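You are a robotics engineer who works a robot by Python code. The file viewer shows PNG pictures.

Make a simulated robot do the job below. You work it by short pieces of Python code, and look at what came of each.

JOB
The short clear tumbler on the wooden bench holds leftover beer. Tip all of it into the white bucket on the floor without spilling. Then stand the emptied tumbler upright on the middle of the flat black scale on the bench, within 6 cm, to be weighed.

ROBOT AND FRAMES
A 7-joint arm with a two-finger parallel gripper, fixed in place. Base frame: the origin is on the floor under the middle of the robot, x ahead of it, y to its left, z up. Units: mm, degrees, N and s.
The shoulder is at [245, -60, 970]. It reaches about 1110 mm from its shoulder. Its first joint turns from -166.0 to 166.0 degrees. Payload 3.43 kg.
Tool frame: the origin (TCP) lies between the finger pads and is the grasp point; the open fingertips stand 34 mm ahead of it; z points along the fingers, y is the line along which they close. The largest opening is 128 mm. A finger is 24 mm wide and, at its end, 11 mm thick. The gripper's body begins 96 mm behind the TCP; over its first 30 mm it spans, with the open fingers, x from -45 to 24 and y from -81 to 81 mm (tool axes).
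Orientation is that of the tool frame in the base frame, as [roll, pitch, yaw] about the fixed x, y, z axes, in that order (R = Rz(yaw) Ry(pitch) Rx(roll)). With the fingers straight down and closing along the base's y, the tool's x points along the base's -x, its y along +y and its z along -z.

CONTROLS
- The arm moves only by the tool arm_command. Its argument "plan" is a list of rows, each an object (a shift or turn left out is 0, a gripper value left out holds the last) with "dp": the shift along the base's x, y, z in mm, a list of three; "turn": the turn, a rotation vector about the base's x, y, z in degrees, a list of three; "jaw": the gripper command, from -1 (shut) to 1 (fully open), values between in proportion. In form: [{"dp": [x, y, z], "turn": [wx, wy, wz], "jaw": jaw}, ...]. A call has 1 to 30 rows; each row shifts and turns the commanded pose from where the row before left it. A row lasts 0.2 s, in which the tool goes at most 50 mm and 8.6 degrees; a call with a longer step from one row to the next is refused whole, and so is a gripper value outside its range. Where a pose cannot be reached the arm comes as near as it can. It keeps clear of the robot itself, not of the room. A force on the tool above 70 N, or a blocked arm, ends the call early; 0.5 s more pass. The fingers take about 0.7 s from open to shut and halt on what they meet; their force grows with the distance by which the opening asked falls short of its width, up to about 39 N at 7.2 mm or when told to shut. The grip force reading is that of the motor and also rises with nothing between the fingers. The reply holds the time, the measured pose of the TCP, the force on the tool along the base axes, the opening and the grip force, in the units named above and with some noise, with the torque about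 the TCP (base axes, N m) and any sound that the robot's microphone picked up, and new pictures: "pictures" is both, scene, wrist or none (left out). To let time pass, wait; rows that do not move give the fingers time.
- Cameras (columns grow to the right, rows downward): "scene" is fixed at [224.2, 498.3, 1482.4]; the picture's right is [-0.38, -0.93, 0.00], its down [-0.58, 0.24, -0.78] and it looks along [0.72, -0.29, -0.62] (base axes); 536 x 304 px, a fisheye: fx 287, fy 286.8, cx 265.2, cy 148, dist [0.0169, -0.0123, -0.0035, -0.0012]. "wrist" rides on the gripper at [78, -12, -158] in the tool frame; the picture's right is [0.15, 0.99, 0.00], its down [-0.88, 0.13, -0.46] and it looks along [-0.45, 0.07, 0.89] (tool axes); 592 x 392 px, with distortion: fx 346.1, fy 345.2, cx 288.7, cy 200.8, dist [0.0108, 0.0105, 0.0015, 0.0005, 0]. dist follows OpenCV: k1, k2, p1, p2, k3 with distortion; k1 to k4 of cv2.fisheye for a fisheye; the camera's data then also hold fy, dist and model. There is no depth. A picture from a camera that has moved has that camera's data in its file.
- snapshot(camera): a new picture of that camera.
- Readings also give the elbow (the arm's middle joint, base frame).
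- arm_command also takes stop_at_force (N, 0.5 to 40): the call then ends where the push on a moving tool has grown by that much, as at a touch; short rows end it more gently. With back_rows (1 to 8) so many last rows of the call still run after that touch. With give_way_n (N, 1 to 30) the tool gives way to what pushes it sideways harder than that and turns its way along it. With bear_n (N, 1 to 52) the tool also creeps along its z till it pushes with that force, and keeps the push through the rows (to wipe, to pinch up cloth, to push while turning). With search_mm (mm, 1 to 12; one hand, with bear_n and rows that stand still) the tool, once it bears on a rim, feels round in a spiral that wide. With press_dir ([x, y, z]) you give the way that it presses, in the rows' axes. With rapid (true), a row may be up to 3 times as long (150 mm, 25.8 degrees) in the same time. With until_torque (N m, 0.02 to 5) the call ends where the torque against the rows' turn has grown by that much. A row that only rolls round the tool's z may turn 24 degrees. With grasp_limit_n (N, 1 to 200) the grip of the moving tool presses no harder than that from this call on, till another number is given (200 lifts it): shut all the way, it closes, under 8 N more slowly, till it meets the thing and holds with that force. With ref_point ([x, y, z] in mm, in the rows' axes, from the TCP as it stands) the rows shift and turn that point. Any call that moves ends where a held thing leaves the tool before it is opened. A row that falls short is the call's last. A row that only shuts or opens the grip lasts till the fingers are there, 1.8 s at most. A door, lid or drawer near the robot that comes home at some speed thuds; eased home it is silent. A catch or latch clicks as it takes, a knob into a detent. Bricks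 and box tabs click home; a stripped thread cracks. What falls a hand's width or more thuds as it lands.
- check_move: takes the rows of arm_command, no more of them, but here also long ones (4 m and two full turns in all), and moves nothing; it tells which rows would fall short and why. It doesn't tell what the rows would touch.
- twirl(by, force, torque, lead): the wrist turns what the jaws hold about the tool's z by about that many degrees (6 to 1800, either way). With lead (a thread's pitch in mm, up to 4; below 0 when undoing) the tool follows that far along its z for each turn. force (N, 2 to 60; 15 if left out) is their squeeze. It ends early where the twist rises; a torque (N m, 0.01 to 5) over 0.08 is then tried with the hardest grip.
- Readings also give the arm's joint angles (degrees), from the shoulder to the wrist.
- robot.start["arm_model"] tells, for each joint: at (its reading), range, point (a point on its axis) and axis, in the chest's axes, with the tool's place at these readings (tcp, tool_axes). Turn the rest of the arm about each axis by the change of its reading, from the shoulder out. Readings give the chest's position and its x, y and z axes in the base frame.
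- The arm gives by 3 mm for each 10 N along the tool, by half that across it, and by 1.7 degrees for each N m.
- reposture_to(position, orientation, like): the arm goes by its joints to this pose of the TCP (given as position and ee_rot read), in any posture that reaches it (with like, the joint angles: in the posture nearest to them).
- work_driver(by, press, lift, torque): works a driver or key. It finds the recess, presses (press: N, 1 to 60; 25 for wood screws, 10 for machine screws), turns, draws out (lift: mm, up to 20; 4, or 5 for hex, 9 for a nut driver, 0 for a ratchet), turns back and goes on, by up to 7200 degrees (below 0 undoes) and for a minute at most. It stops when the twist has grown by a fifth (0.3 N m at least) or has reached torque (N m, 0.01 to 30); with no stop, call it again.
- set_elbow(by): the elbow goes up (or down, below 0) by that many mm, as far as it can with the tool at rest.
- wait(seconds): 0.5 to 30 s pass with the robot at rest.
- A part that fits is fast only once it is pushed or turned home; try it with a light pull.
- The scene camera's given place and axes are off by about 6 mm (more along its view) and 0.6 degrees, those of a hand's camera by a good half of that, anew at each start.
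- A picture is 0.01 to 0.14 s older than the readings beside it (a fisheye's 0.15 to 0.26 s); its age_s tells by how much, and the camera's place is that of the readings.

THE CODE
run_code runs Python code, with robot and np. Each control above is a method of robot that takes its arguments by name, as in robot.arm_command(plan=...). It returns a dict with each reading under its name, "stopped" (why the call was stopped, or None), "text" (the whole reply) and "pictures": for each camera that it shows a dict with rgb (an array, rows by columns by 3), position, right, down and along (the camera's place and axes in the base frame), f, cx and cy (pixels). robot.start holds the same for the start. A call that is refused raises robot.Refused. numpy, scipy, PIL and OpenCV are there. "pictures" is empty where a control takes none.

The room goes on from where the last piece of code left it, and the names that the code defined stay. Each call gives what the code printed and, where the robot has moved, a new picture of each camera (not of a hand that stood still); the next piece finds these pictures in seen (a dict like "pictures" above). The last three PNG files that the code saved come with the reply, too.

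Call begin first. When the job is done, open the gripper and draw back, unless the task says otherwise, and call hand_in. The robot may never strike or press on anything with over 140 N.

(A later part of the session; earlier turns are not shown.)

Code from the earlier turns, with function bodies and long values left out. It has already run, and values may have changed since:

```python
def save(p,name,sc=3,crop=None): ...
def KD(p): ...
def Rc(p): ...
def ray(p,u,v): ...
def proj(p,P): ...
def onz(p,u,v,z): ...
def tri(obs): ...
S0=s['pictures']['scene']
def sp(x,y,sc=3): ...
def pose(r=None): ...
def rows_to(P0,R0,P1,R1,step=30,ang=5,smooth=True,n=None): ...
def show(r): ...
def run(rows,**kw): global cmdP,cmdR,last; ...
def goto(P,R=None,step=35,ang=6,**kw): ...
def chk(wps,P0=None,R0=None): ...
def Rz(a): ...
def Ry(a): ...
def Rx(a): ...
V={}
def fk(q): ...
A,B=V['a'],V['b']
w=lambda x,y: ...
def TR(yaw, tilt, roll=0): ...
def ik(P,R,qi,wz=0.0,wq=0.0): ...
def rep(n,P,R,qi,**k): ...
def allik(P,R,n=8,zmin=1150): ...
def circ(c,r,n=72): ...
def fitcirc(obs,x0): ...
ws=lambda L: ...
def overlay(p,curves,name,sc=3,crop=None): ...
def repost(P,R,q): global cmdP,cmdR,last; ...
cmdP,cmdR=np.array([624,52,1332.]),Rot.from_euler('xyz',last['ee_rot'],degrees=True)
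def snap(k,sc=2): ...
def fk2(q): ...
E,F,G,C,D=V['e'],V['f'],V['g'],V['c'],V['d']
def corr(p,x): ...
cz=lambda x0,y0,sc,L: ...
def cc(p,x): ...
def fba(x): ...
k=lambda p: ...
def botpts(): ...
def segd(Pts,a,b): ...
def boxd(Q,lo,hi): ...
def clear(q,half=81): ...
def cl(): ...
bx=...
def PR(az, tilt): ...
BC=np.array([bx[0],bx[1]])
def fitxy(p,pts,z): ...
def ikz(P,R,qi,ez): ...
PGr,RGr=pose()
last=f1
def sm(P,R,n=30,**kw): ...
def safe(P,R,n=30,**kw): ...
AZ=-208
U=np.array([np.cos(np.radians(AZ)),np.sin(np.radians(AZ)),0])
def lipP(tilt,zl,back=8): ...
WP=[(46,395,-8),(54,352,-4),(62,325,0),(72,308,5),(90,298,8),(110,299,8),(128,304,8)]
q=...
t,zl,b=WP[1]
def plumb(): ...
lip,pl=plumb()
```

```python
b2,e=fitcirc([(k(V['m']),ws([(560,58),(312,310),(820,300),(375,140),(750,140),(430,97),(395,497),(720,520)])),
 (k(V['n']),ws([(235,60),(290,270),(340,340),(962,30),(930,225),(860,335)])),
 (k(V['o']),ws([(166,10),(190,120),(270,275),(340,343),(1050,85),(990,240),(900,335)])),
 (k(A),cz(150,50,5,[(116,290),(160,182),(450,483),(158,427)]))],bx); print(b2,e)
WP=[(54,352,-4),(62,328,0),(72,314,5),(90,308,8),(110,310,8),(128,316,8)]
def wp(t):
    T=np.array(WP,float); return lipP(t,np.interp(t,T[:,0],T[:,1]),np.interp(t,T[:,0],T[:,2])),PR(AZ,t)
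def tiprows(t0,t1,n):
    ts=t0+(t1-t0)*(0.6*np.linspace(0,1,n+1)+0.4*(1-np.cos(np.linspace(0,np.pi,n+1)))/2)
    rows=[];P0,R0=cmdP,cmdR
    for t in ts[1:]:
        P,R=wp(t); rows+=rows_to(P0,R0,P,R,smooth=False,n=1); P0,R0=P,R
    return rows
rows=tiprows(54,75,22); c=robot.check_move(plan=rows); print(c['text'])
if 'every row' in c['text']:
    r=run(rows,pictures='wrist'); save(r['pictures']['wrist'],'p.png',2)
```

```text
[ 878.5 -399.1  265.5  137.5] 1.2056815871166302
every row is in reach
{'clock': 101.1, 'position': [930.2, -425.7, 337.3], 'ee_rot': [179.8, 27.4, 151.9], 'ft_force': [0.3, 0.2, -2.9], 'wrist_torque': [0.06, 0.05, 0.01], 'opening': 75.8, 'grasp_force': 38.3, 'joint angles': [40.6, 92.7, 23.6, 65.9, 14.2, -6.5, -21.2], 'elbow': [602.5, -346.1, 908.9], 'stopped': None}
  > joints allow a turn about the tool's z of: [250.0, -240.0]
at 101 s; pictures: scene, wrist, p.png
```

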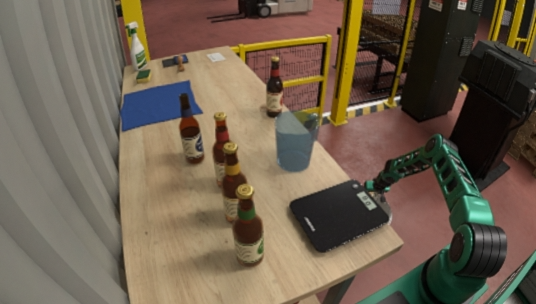

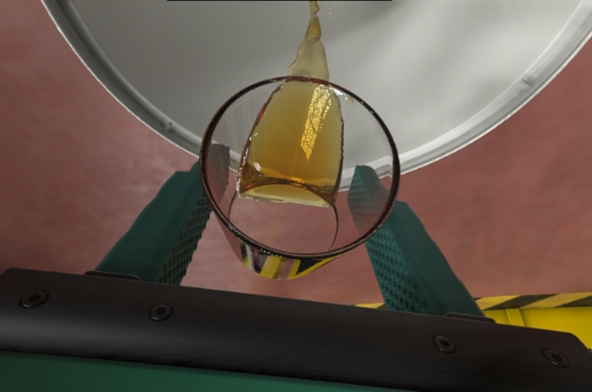

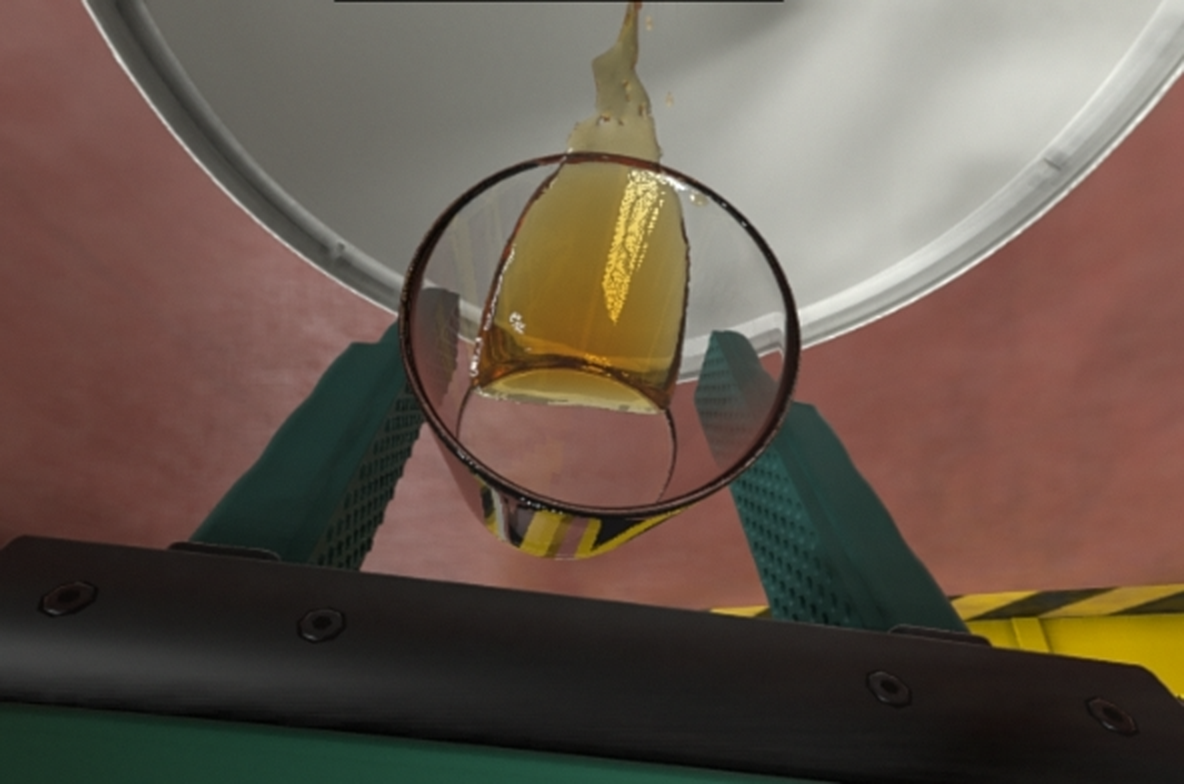

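```python
WP=[(54,352,-4),(62,328,0),(72,314,5),(90,308,8),(110,314,8),(128,324,8)]
rows=tiprows(75,105,26); c=robot.check_move(plan=rows); print(c['text'])
if 'every row' in c['text']:
    r=run(rows,pictures='wrist'); save(r['pictures']['wrist'],'p.png',2)
```

```text
every row is in reach
{'clock': 110.7, 'position': [914.5, -418.3, 359.4], 'ee_rot': [179.8, 57.5, 151.8], 'ft_force': [0.1, -0.2, -3.2], 'wrist_torque': [-0.01, 0.07, -0.02], 'opening': 75.8, 'grasp_force': 38.6, 'joint angles': [42.3, 95.5, 15.8, 79.9, -7.5, -50.5, -27.2], 'elbow': [582.1, -352.7, 886.2], 'stopped': None}
  > joints allow a turn about the tool's z of: [260.0, -260.0]
at 111 s; pictures: scene, wrist, p.png
```

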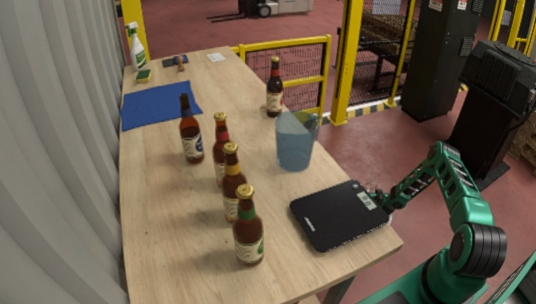

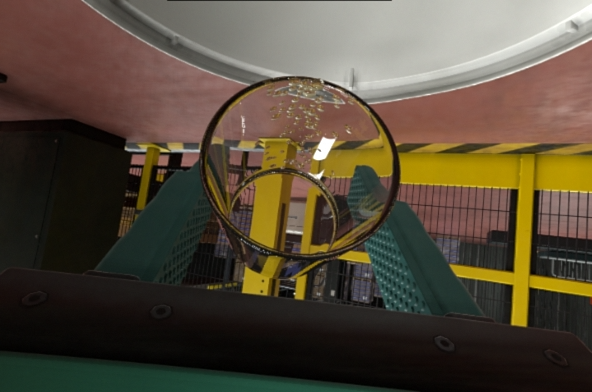

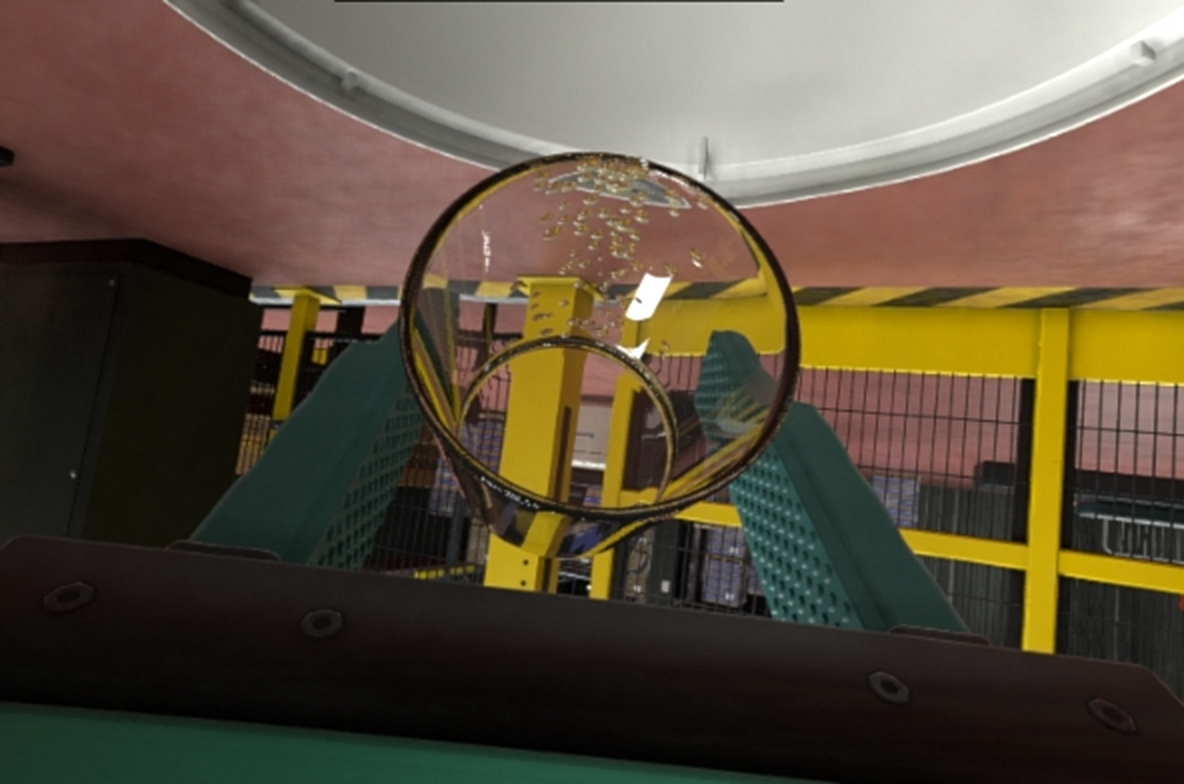

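```python
rows=tiprows(105,128,16); c=robot.check_move(plan=rows); print(c['text'])
if 'every row' in c['text']:
    r=run(rows,pictures='wrist'); save(r['pictures']['wrist'],'a.png',4,(190,50,410,290))
    f2=robot.wait(seconds=10); print(f2['ft_force']); 
    p=robot.snapshot(camera='wrist')['pictures']['wrist']; save(p,'b.png',4,(190,50,410,290))
```

```text
every row is in reach
{'clock': 114.4, 'position': [894.9, -406.9, 381.5], 'ee_rot': [-179.4, 80.6, 152.4], 'ft_force': [0.7, 0.1, -2.4], 'wrist_torque': [0.02, 0.01, 0.0], 'opening': 75.8, 'grasp_force': 38.0, 'joint angles': [33.0, 103.1, 0.0, 76.0, -26.5, -79.2, -26.6], 'elbow': [611.3, -298.7, 827.1], 'stopped': None}
  > joints allow a turn about the tool's z of: [260.0, -260.0]
[1.1, 0.4, -1.0]
at 125 s; pictures: scene, wrist, a.png, b.png
```

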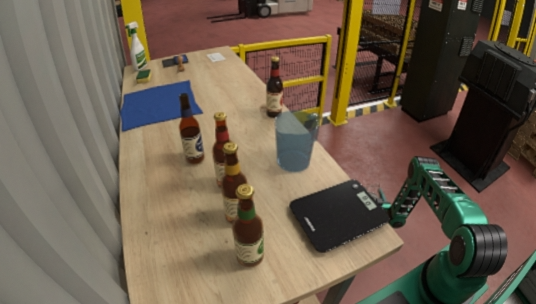

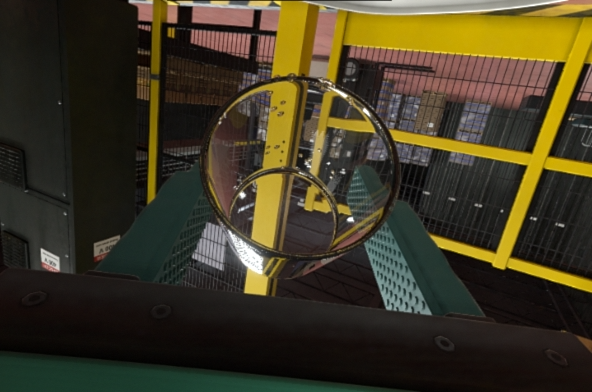

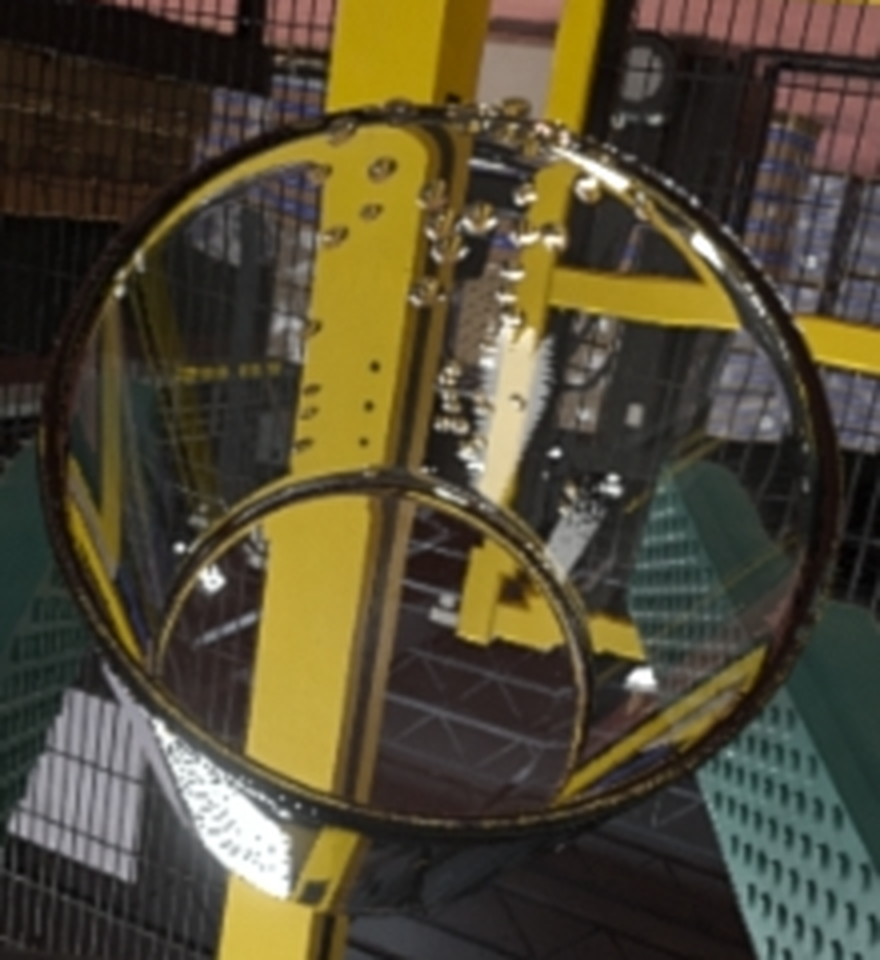

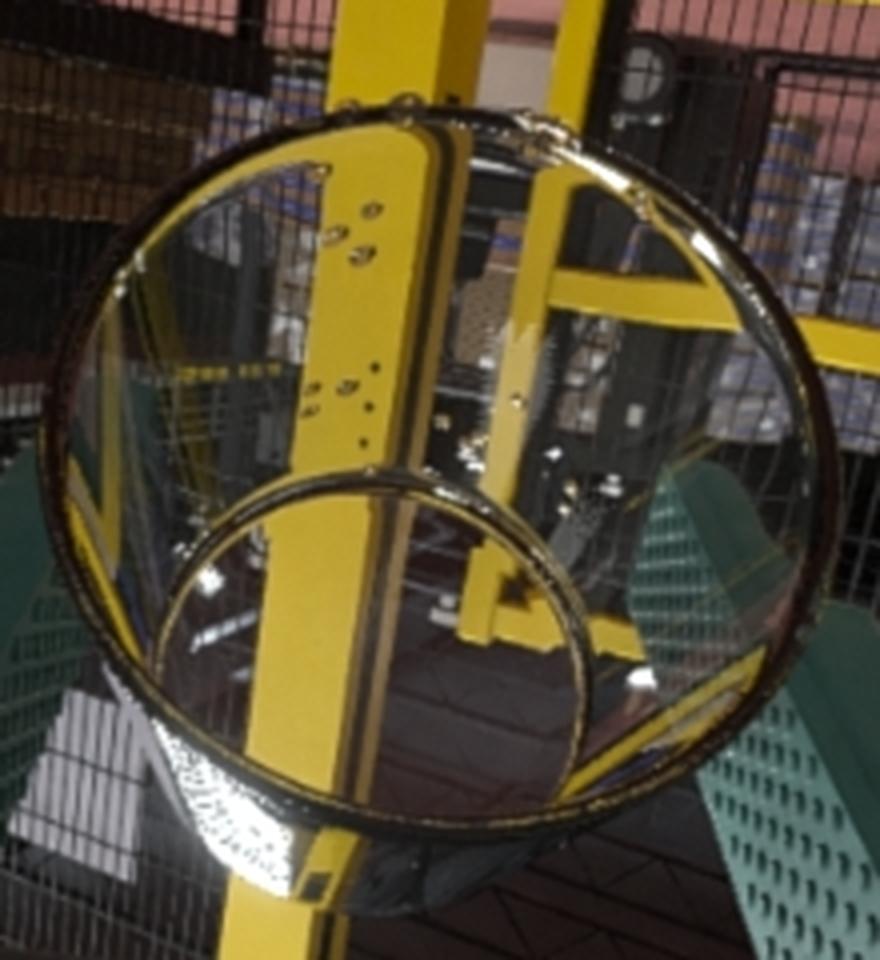

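```python
f2=robot.wait(seconds=10); print(f2['ft_force'],f2['wrist_torque'])
rows=tiprows(128,62,26); c=robot.check_move(plan=rows); print(c['text'])
if 'every row' in c['text']:
    r=run(rows)
    safe(lipP(46,400,-8),PR(AZ,46),n=14)
    f2=robot.wait(seconds=2); print(f2['ft_force'],f2['wrist_torque'])
    snap('q')
```

```text
[-0.2, -0.8, -2.3] [0.04, 0.03, -0.01]
every row is in reach
{'clock': 140.8, 'position': [929.9, -426.8, 340.2], 'ee_rot': [-179.9, 14.5, 152.1], 'ft_force': [0.3, -0.5, -3.2], 'wrist_torque': [0.04, 0.05, 0.0], 'opening': 75.8, 'grasp_force': 38.0, 'joint angles': [37.4, 94.0, 23.7, 54.4, 20.3, 14.5, -22.4], 'elbow': [613.1, -318.1, 899.1], 'stopped': None}
  > joints allow a turn about the tool's z of: [260.0, -260.0]
{'clock': 143.8, 'position': [922.6, -422.5, 395.6], 'ee_rot': [-179.9, -1.9, 152.2], 'ft_force': [0.4, -0.2, -2.5], 'wrist_torque': [0.0, 0.03, 0.0], 'opening': 75.7, 'grasp_force': 37.9, 'joint angles': [32.0, 93.7, 18.8, 39.7, 26.6, 44.5, -24.4], 'elbow': [636.5, -289.8, 903.8], 'stopped': None}
  > joints allow a turn about the tool's z of: [220.0, -210.0]
[-0.3, -0.3, -2.4] [0.02, 0.02, -0.03]
model err [11.8 -0.5  4.1]
at 146 s; pictures: scene, wrist, q.png
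```

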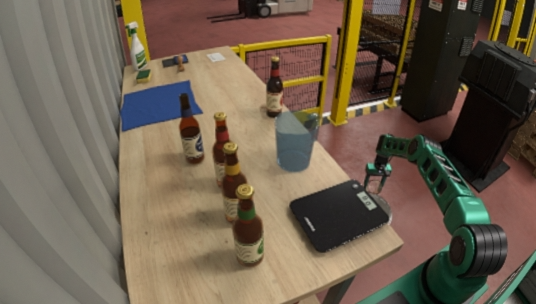

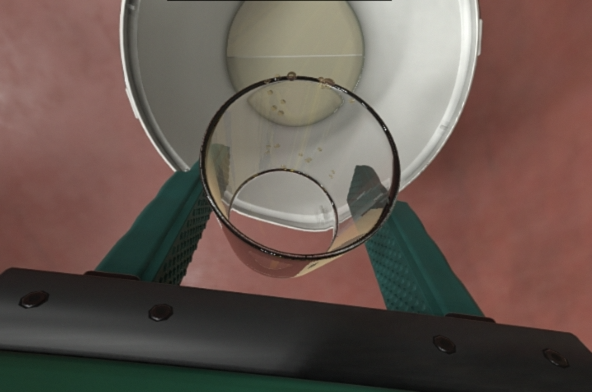

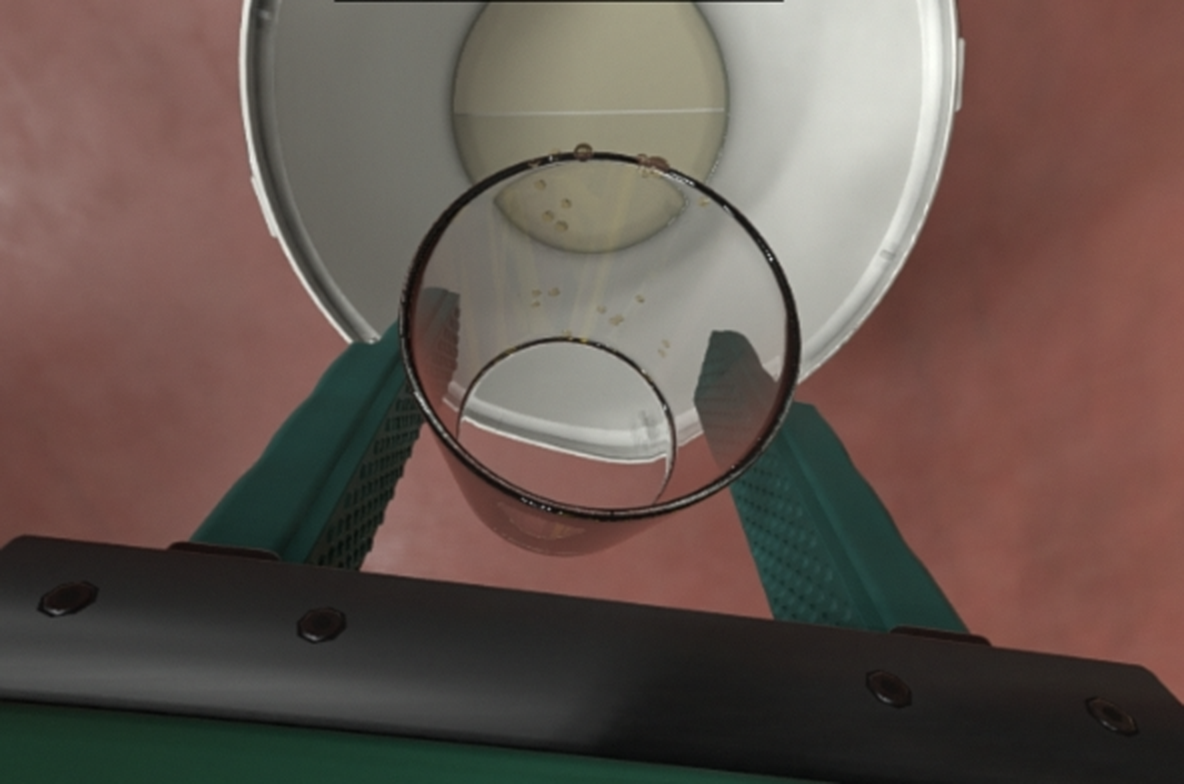

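```python
safe([885,-404,470],PR(-185,30),n=14); snap('r')
safe([860,-410,600],PR(-150,12),n=18)
safe([850,-420,760],PR(-128,0),n=16)
safe([820,-390,1030],PR(-110,0),n=18)
```

```text
{'clock': 149.0, 'position': [882.7, -403.1, 468.7], 'ee_rot': [179.9, -18.0, 175.0], 'ft_force': [-0.3, 0.3, -2.6], 'wrist_torque': [-0.04, -0.03, 0.0], 'opening': 75.7, 'grasp_force': 38.4, 'joint angles': [25.5, 87.4, 4.1, 43.0, 22.4, 64.2, -38.7], 'elbow': [657.2, -255.9, 948.7], 'stopped': None}
  > joints allow a turn about the tool's z of: [230.0, -190.0]
model err [11.1  0.2  4. ]
{'clock': 152.9, 'position': [859.1, -408.4, 597.2], 'ee_rot': [179.9, -35.5, -150.0], 'ft_force': [-0.2, 0.0, -2.6], 'wrist_torque': [0.01, 0.01, -0.02], 'opening': 75.7, 'grasp_force': 38.3, 'joint angles': [9.5, 77.1, -22.3, 56.5, 12.7, 70.8, -60.4], 'elbow': [689.4, -150.6, 1034.1], 'stopped': None}
  > joints allow a turn about the tool's z of: [290.0, -190.0]
{'clock': 156.3, 'position': [849.5, -419.0, 758.2], 'ee_rot': [-180.0, -47.6, -128.3], 'ft_force': [-0.5, -0.5, -1.3], 'wrist_torque': [0.02, 0.0, 0.0], 'opening': 75.7, 'grasp_force': 38.0, 'joint angles': [-6.7, 66.9, -42.4, 73.3, 13.4, 64.0, -82.0], 'elbow': [679.6, -35.2, 1122.6], 'stopped': None}
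  > joints allow a turn about the tool's z of: [300.0, -160.0]
{'clock': 160.3, 'position': [819.2, -389.0, 1027.7], 'ee_rot': [179.8, -47.2, -110.1], 'ft_force': [1.0, 0.2, -2.4], 'wrist_torque': [0.04, -0.01, 0.01], 'opening': 75.7, 'grasp_force': 37.4, 'joint angles': [-25.2, 46.3, -65.1, 86.0, 11.6, 61.5, -107.9], 'elbow': [569.5, 52.7, 1274.2], 'stopped': None}
  > joints allow a turn about the tool's z of: [320.0, -120.0]
at 160 s; pictures: scene, wrist, r.png
```

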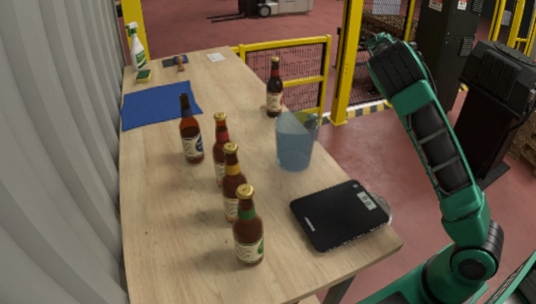

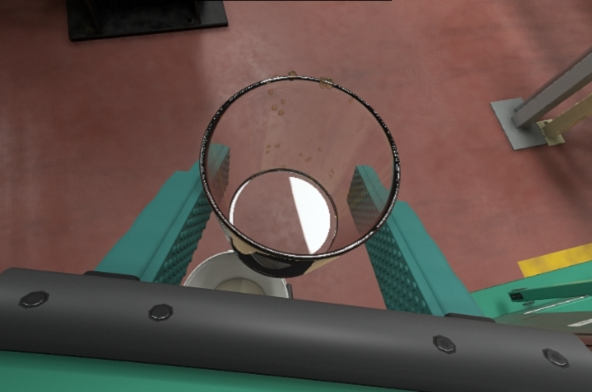

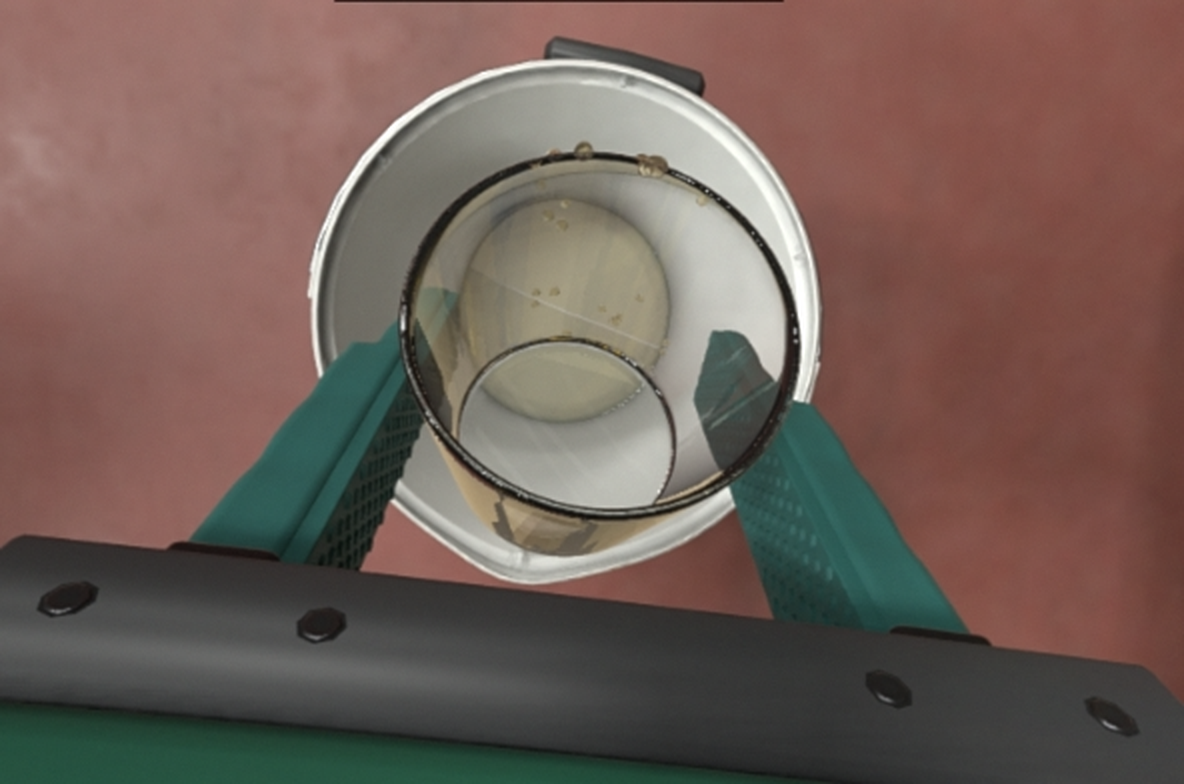

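```python
for p,L in ((C,[(668,384),(620,588),(790,606)]),(B,[(575,180),(832,215)]),(A,[(840,197),(1098,230)]),(D,[(580,478),(795,322)])):
    print([onz(k(p),*w(*a),920).round(0).tolist() for a in L])
cs=np.array([onz(k(S0),*sp(*a),920) for a in [(868,610),(1068,538),(1170,660),(962,755)]]); print(cs.round(0).tolist(),cs.mean(0))
print('jug',fitcirc([(k(D),ws([(389,262),(480,170),(586,270),(530,368)])),(k(E),ws([(760,296),(690,328),(760,487)])),(k(B),ws([(626,440),(700,508),(745,498)]))],[800,170,1050,60]))
SC=np.array([550,155,965.])
JUG=np.concatenate([circ((800,168,z),70,24) for z in range(920,1075,20)]); BP=np.concatenate([botpts(),JUG])
for az in (-30,-45,-60,-75,-120,-135,-150):
    q,e=ik(SC,PR(az,0),[-70,20,-40,120,40,60,-100],wz=.003)
    print(az,q.round(0),round(e),fk2(q)[2][3].round(0),fk2(q)[2][4].round(0),{a:round(b) for a,b in clear(q,70).items()})
    chk([([760,-120,1160],PR(-80,0)),([620,120,1160],PR((az-80)/2,0)),([550,155,1080],PR(az,0)),(SC,PR(az,0)),([550,155,1150],PR(az,0))])
```

```text
[[629.0, 47.0, 920.0], [631.0, 258.0, 920.0], [470.0, 256.0, 920.0]]
[[635.0, 51.0, 920.0], [632.0, 260.0, 920.0]]
[[631.0, 50.0, 920.0], [627.0, 263.0, 920.0]]
[[628.0, 255.0, 920.0], [628.0, 50.0, 920.0]]
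[[628.0, 262.0, 920.0], [628.0, 50.0, 920.0], [468.0, 53.0, 920.0], [471.0, 260.0, 920.0]] [548.6 156.1 920. ]
jug (array([ 784.6,  170.5, 1047.3,   59.3]), np.float64(0.7798993611080688))
-30 [ -88.    6.   -8.  140.   58.   36. -106.] 0 [ 254.   28. 1418.] [ 294.  236. 1177.] {'fore': 213, 'wr': 140, 'w7': 127, 'body': 85, 'fing': 120, 'cam': 133, 'wall': 382}
every row is in reach
-45 [-101.   13.  -27.  133.   56.   46. -101.] 0 [ 239.   77. 1406.] [ 321.  281. 1172.] {'fore': 165, 'wr': 91, 'w7': 94, 'body': 50, 'fing': 108, 'cam': 111, 'wall': 343}
every row is in reach
-60 [-105.   20.  -39.  127.   52.   56.  -96.] 0 [ 224.  125. 1387.] [ 358.  316. 1167.] {'fore': 116, 'wr': 43, 'w7': 48, 'body': 43, 'fing': 103, 'cam': 103, 'wall': 314}
every row is in reach
-75 [-103.   26.  -46.  121.   48.   67.  -91.] 0 [ 225.  166. 1367.] [ 401.  339. 1163.] {'fore': 66, 'wr': 4, 'w7': 9, 'body': 53, 'fing': 107, 'cam': 114, 'wall': 291}
every row is in reach
-120 [-83.  30. -45. 110.  25.  93. -53.] 0 [ 308.  190. 1347.] [ 548.  317. 1177.] {'fore': 35, 'wr': 4, 'w7': 9, 'body': 44, 'fing': 82, 'cam': 91, 'wall': 313}
every row is in reach
-135 [-57.  24. -23. 109.  -4.  97.  -8.] 0 [ 377.  116. 1371.] [ 611.  250. 1197.] {'fore': 90, 'wr': 35, 'w7': 40, 'body': 13, 'fing': 75, 'cam': 77, 'wall': 343}
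would fall short: row 5 (row 5: joint 6 at its end (1 is at the shoulder); short by 32.0 mm and 0.0 degrees; no clear posture reaches the last pose from here; it does with the tool turned by [-7.0, -7.0, 11.0] degrees about the base axes)
-150 [-19.  23.  19. 108.   2.  97.   8.] 0 [ 446.   25. 1372.] [ 645.  205. 1197.] {'fore': 99, 'wr': 34, 'w7': 25, 'body': 3, 'fing': 80, 'cam': 71, 'wall': 382}
would fall short: row 5 (row 5: the arm would meet the robot's body; short by 62.0 mm and 0.0 degrees; no clear posture reaches the last pose from here; it does with the tool turned by [7.0, -13.0, 0.0] degrees about the base axes)
at 160 s; pictures: scene, wrist
```

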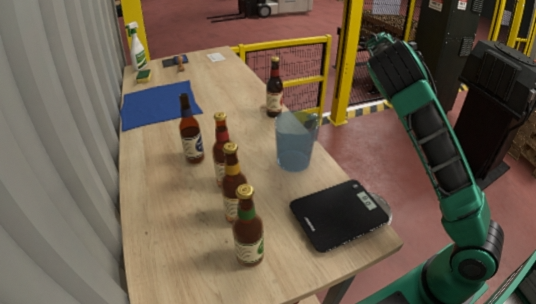

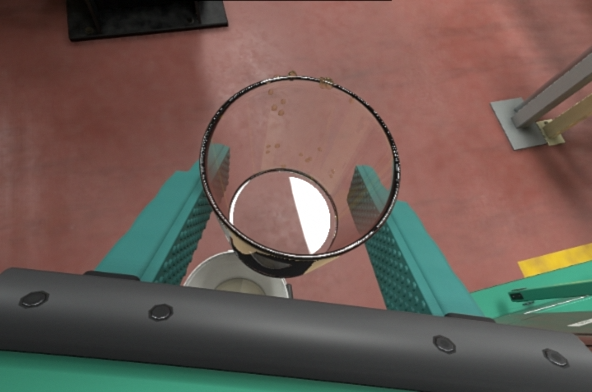

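```python
ok=safe([760,-120,1170],PR(-80,0),n=20); cl()
if ok: ok=safe([620,120,1170],PR(-60,0),n=22); cl()
if ok: ok=safe([550,157,1080],PR(-45,0),n=18); cl()
snap('s')
```

```text
{'clock': 165.4, 'position': [759.4, -119.2, 1168.6], 'ee_rot': [179.8, -47.1, -80.1], 'ft_force': [-0.2, -0.1, -2.1], 'wrist_torque': [0.0, -0.01, 0.0], 'opening': 75.7, 'grasp_force': 37.3, 'joint angles': [-80.4, 33.6, -91.0, 100.2, 25.0, 62.6, -129.5], 'elbow': [328.6, 182.4, 1350.3], 'stopped': None}
  > joints allow a turn about the tool's z of: [320.0, -90.0]
{'fore': 233, 'wr': 227, 'w7': 187, 'body': 172, 'fing': 210, 'cam': 259, 'wall': 515}
{'clock': 170.9, 'position': [620.0, 121.5, 1168.5], 'ee_rot': [-180.0, -47.5, -60.0], 'ft_force': [-0.2, 0.7, -2.3], 'wrist_torque': [0.02, 0.0, 0.02], 'opening': 75.7, 'grasp_force': 37.5, 'joint angles': [-116.2, 20.8, -70.9, 103.3, 76.0, 62.5, -146.6], 'elbow': [203.8, 114.4, 1388.7], 'stopped': None}
  > joints allow a turn about the tool's z of: [320.0, 0.0]
{'fore': 156, 'wr': 151, 'w7': 167, 'body': 134, 'fing': 96, 'cam': 219, 'wall': 306}
{'clock': 175.0, 'position': [549.3, 158.1, 1079.7], 'ee_rot': [179.6, -47.3, -44.6], 'ft_force': [-0.1, -0.2, -3.2], 'wrist_torque': [0.01, 0.02, -0.02], 'opening': 75.7, 'grasp_force': 38.2, 'joint angles': [-132.3, 9.6, -60.6, 122.2, 71.2, 53.8, -124.3], 'elbow': [209.4, 37.0, 1417.4], 'stopped': None}
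  > joints allow a turn about the tool's z of: [290.0, -50.0]
{'fore': 193, 'wr': 130, 'w7': 114, 'body': 66, 'fing': 117, 'cam': 143, 'wall': 336}
model err [ 1.8  0.1 -1.8]
at 175 s; pictures: scene, wrist, s.png
```

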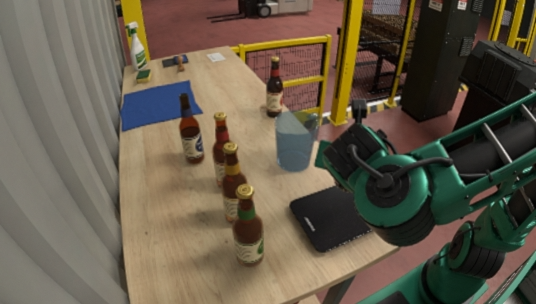

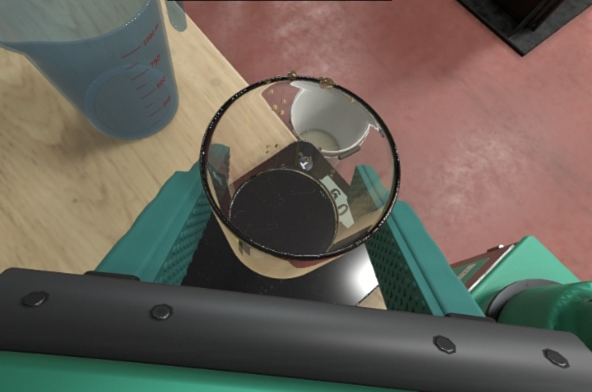

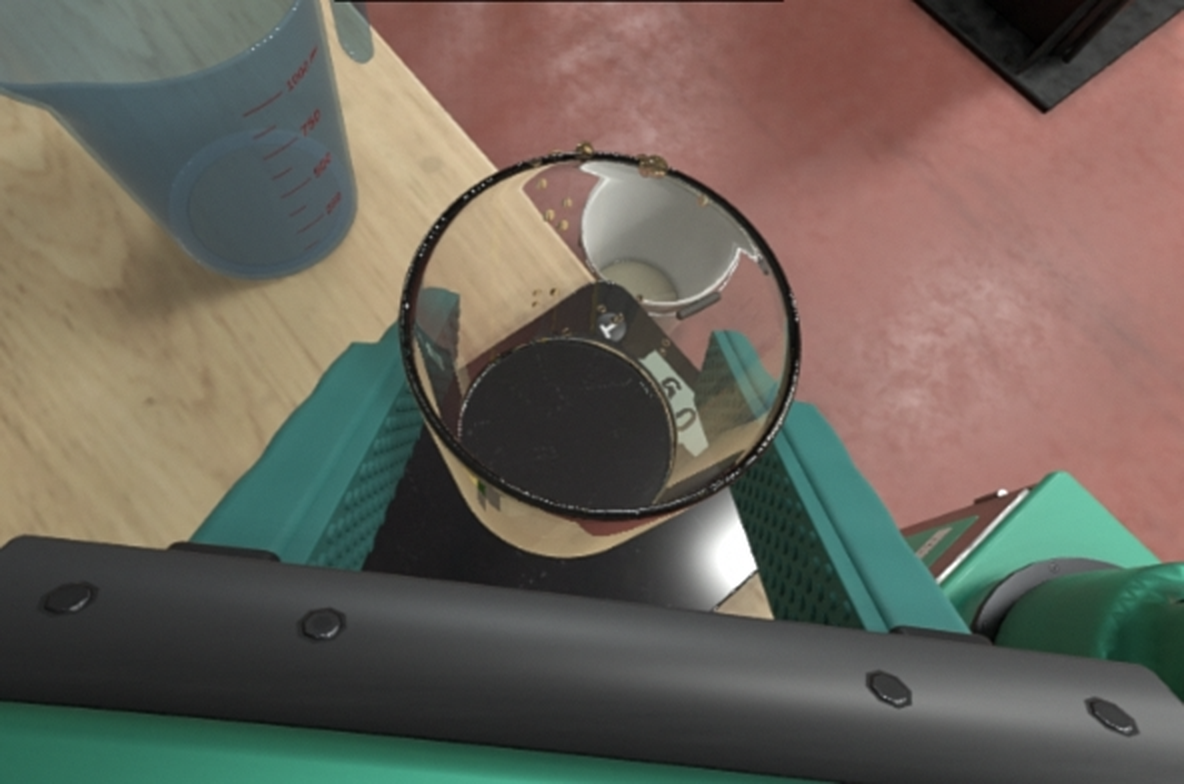

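```python
ok=safe([550,157,985],PR(-45,0),n=14); cl()
f=robot.wait(seconds=1); print(f['ft_force'])
if ok:
    r=run([dict(dp=[0,0,-1.0])]*28,stop_at_force=3)
    f=robot.wait(seconds=1.5); last=f; show(f)
snap('t')
```

```text
{'clock': 178.3, 'position': [548.4, 158.0, 984.2], 'ee_rot': [179.6, -47.3, -44.6], 'ft_force': [-0.5, -0.8, -2.6], 'wrist_torque': [-0.05, -0.01, -0.02], 'opening': 75.7, 'grasp_force': 38.2, 'joint angles': [-123.2, 15.8, -54.9, 131.6, 49.8, 47.9, -103.3], 'elbow': [193.1, 82.9, 1402.0], 'stopped': None}
  > joints allow a turn about the tool's z of: [270.0, -70.0]
{'fore': 167, 'wr': 90, 'w7': 94, 'body': 50, 'fing': 116, 'cam': 108, 'wall': 341}
[-1.0, 0.6, -2.6]
{'clock': 183.7, 'position': [547.2, 158.1, 967.3], 'ee_rot': [179.6, -47.3, -44.6], 'ft_force': [-0.2, 1.0, -2.1], 'wrist_torque': [-0.01, 0.03, 0.0], 'opening': 75.7, 'grasp_force': 37.6, 'joint angles': [-122.4, 17.6, -55.1, 132.9, 45.8, 46.5, -100.2], 'elbow': [185.3, 93.4, 1398.3], 'stopped': "stopped in row 20: the force on the tool changed by as much as was asked; the commanded pose now lies on the row's line, as far along as the tool got"}
  > joints allow a turn about the tool's z of: [270.0, -70.0]
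  > stopped in row 20: the force on the tool changed by as much as was asked; the commanded pose now lies on the row's line, as far along as the tool got
{'clock': 185.2, 'position': [547.2, 158.1, 967.4], 'ee_rot': [179.6, -47.3, -44.6], 'ft_force': [0.3, -0.3, -2.4], 'wrist_torque': [-0.01, -0.02, 0.0], 'opening': 75.7, 'grasp_force': 37.6, 'joint angles': [-122.4, 17.6, -55.2, 132.9, 45.8, 46.5, -100.2], 'elbow': [187.6, 95.3, 1397.1], 'stopped': None}
  > mean force: [0.07, -0.23, -2.47]
model err [ 5.4 -1.2 -1.1]
at 185 s; pictures: scene, wrist, t.png
```

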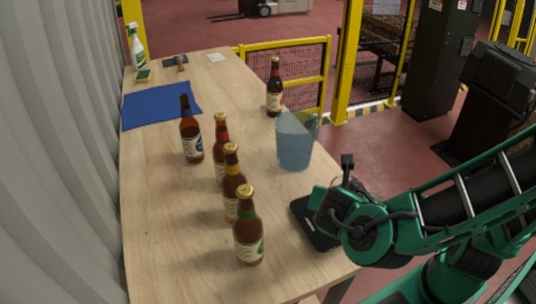

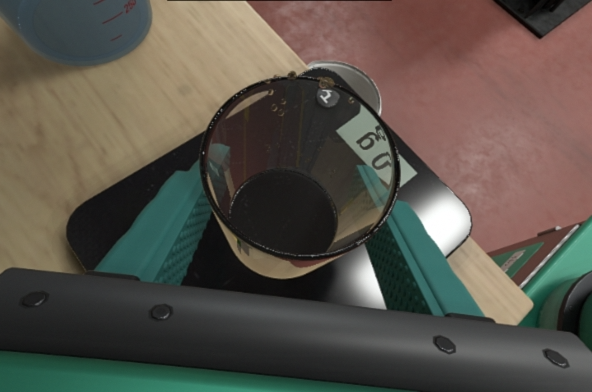

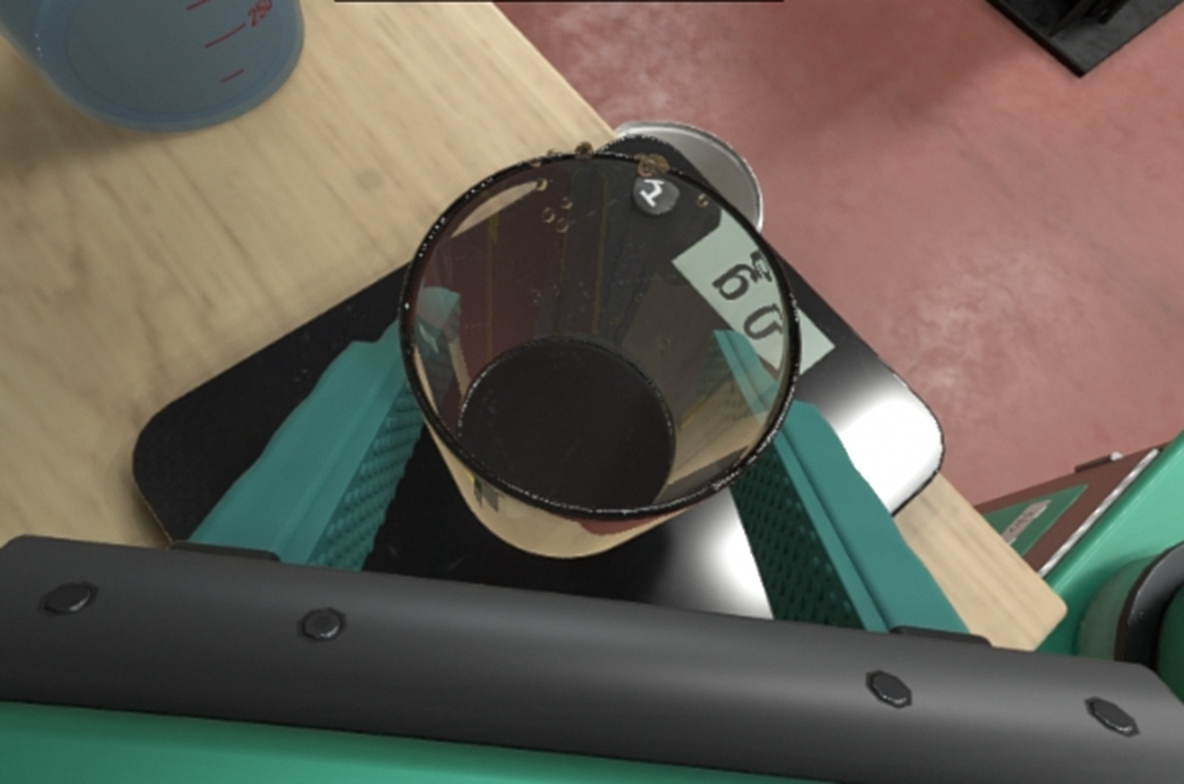

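```python
for i in range(8):
    r=robot.arm_command(plan=[dict(dp=[0,0,-0.6]),{},{},{},{},{}]); last=r; cmdP=cmdP+[0,0,-.6]
    fz=r.get('mean force',r['ft_force']); print(r['position'],fz,r['wrist_torque'])
    if fz[2]>-0.6: break
snap('t')
```

```text
[547.5, 158.5, 965.8] [0.22, -0.38, -0.12] [0.01, 0.04, 0.01]
model err [ 4.7 -0.5 -0.1]
at 186 s; pictures: scene, wrist, t.png
```

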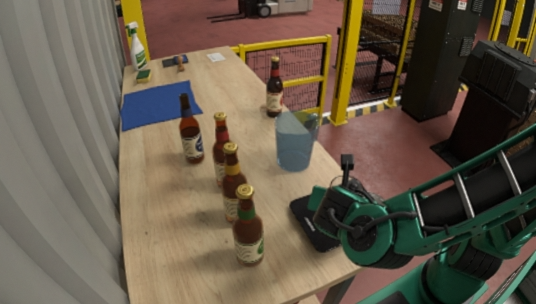

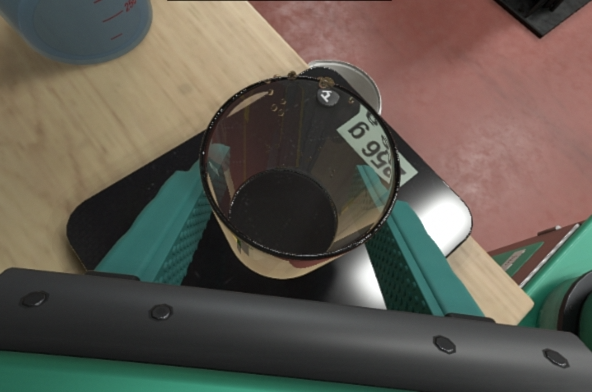

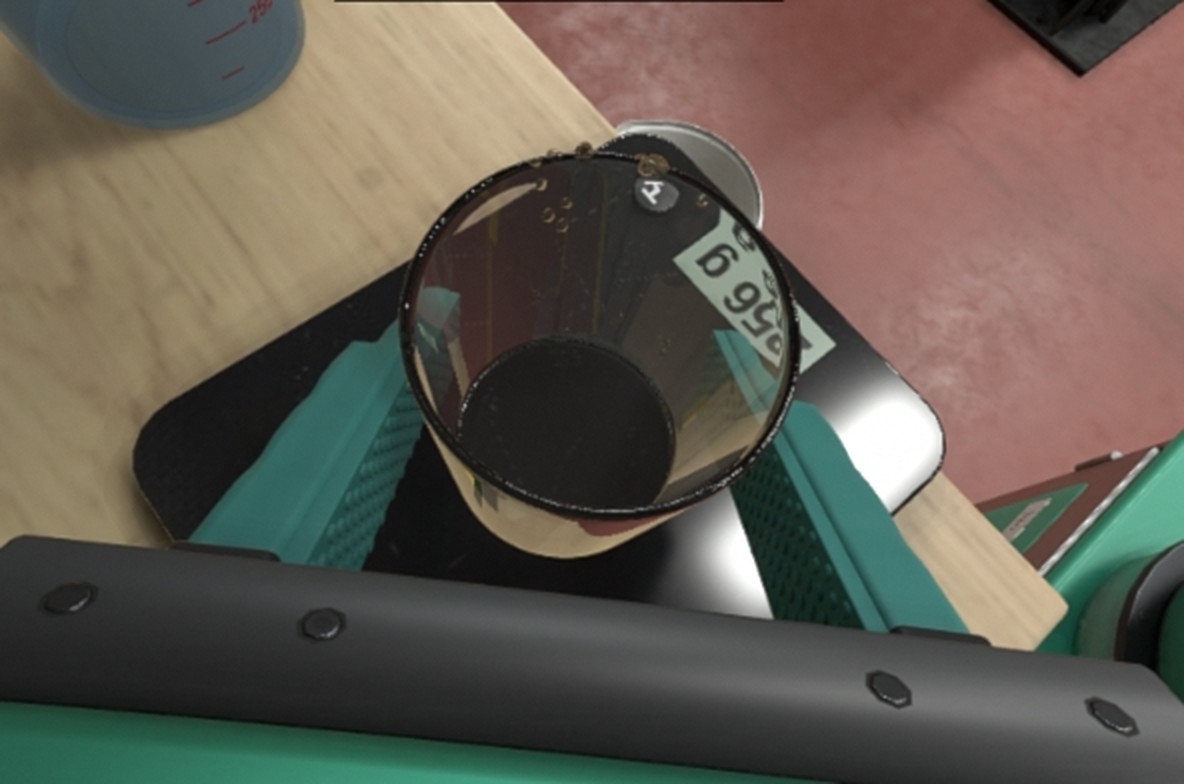

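```python
run([dict(jaw=0.3),{},{},dict(jaw=0.6),{},dict(jaw=1),{},{}])
print(cmdP)
snap('u')
ok=safe([550,157,1120],PR(-45,0),n=18); cl()
snap('v')
```

```text
{'clock': 189.4, 'position': [547.1, 159.2, 965.2], 'ee_rot': [179.7, -47.5, -44.7], 'ft_force': [-0.3, -0.6, 0.4], 'wrist_torque': [0.05, -0.03, 0.0], 'opening': 127.9, 'grasp_force': 0.1, 'joint angles': [-122.2, 18.0, -55.0, 132.9, 45.5, 46.4, -99.9], 'elbow': [185.7, 92.8, 1396.0], 'stopped': None}
  > mean force: [-0.02, 0.0, 0.31]
  > joints allow a turn about the tool's z of: [270.0, -70.0]
[547.2 158.1 966.7]
model err [ 5.4 -1.2 -0.4]
{'clock': 194.1, 'position': [551.5, 156.5, 1120.1], 'ee_rot': [-179.7, -48.0, -45.3], 'ft_force': [-0.1, -0.6, 1.2], 'wrist_torque': [0.03, 0.01, -0.01], 'opening': 127.9, 'grasp_force': 0.2, 'joint angles': [-135.6, 9.1, -64.3, 117.0, 79.5, 54.5, -134.2], 'elbow': [206.1, 29.5, 1417.0], 'stopped': None}
  > joints allow a turn about the tool's z of: [300.0, -40.0]
{'fore': 204, 'wr': 156, 'w7': 131, 'body': 86, 'fing': 108, 'cam': 169, 'wall': 327}
model err [ 2.2  0.4 -1.1]
at 194 s; pictures: scene, wrist, u.png, v.png
```

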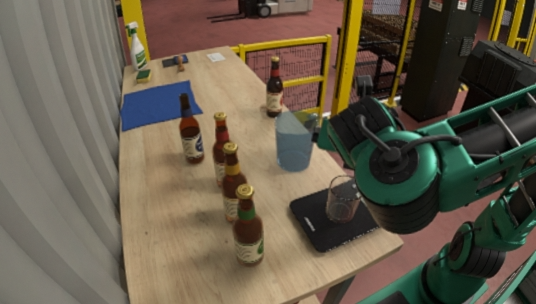

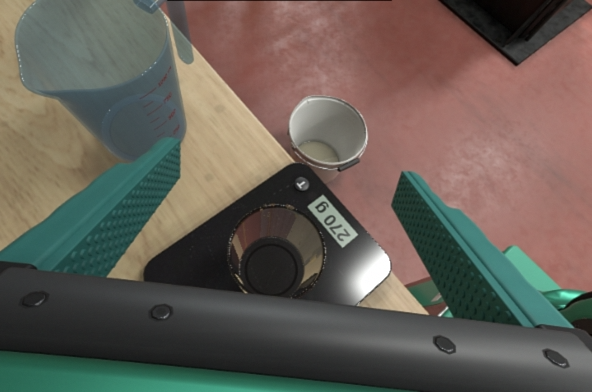

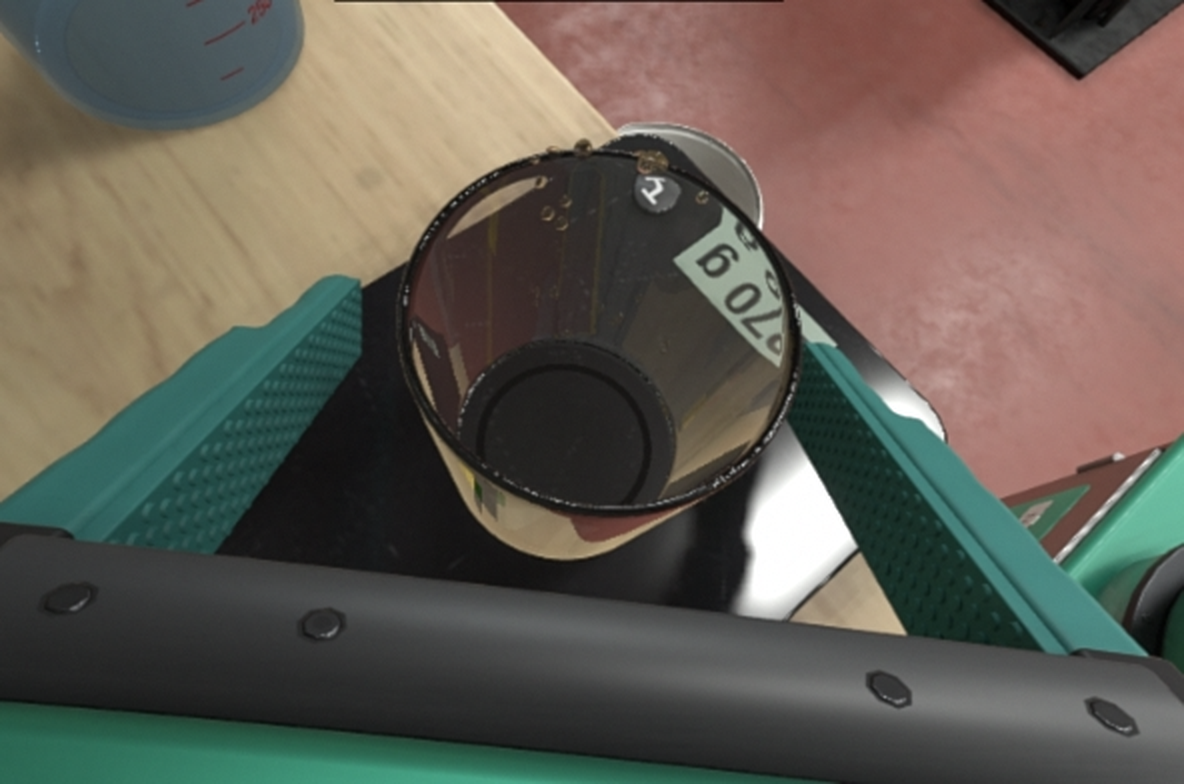

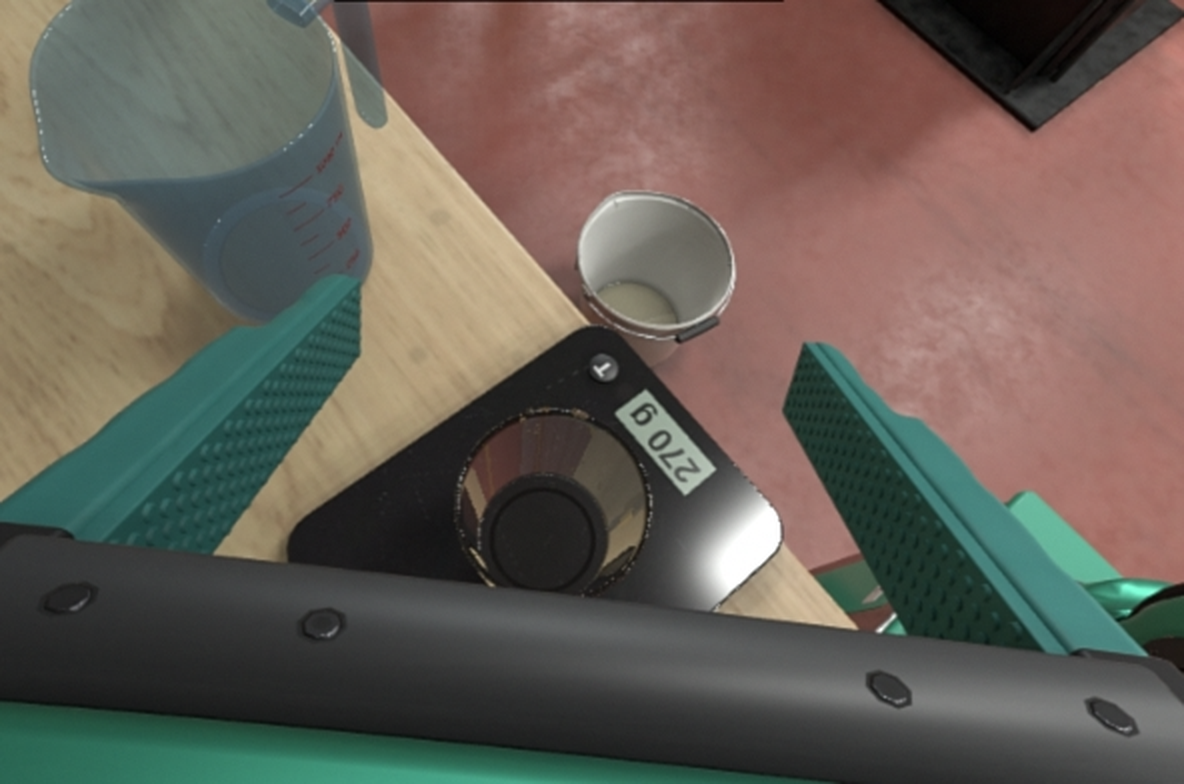

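```python
v=k(V['v'])
cb=onz(v,*w(543,540),921); c1=onz(v,*w(289,550),920); c2=onz(v,*w(782,530),920)
print('tumbler base',cb,'scale middle',(c1+c2)/2,'offset',np.linalg.norm((cb-(c1+c2)/2)[:2]))
ok=safe([640,100,1190],PR(-58,0),n=14)
if ok: safe([780,-130,1200],PR(-75,0),n=18)
robot.wait(seconds=2)
sc=robot.snapshot(camera='scene')['pictures']['scene']; save(sc,'a.png',3)
d=np.abs(sc['rgb'].astype(int)-S0['rgb'].astype(int)).clip(0,85)*3
save(dict(rgb=d.astype(np.uint8)),'b.png',2)
```

```text
tumbler base [549.9 157.5 921. ] scale middle [549.4 156.  920. ] offset 1.637512823364029
{'clock': 197.2, 'position': [641.3, 100.4, 1188.5], 'ee_rot': [179.9, -48.3, -57.8], 'ft_force': [-0.5, 0.1, 0.2], 'wrist_torque': [0.03, 0.02, -0.01], 'opening': 127.9, 'grasp_force': 0.0, 'joint angles': [-119.5, 22.4, -81.4, 102.9, 68.1, 61.6, -148.4], 'elbow': [192.3, 116.9, 1390.5], 'stopped': None}
  > joints allow a turn about the tool's z of: [320.0, 0.0]
{'clock': 201.8, 'position': [782.3, -130.9, 1200.5], 'ee_rot': [-179.7, -48.4, -75.4], 'ft_force': [0.1, 0.4, -0.5], 'wrist_torque': [0.02, -0.03, 0.02], 'opening': 127.9, 'grasp_force': 0.0, 'joint angles': [-74.7, 24.8, -76.5, 94.7, 46.0, 57.4, -145.8], 'elbow': [333.7, 120.9, 1376.2], 'stopped': None}
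  > joints allow a turn about the tool's z of: [330.0, -90.0]
  > the forearm leant on something, up to 10 N
at 204 s; pictures: scene, wrist, a.png, b.png
```

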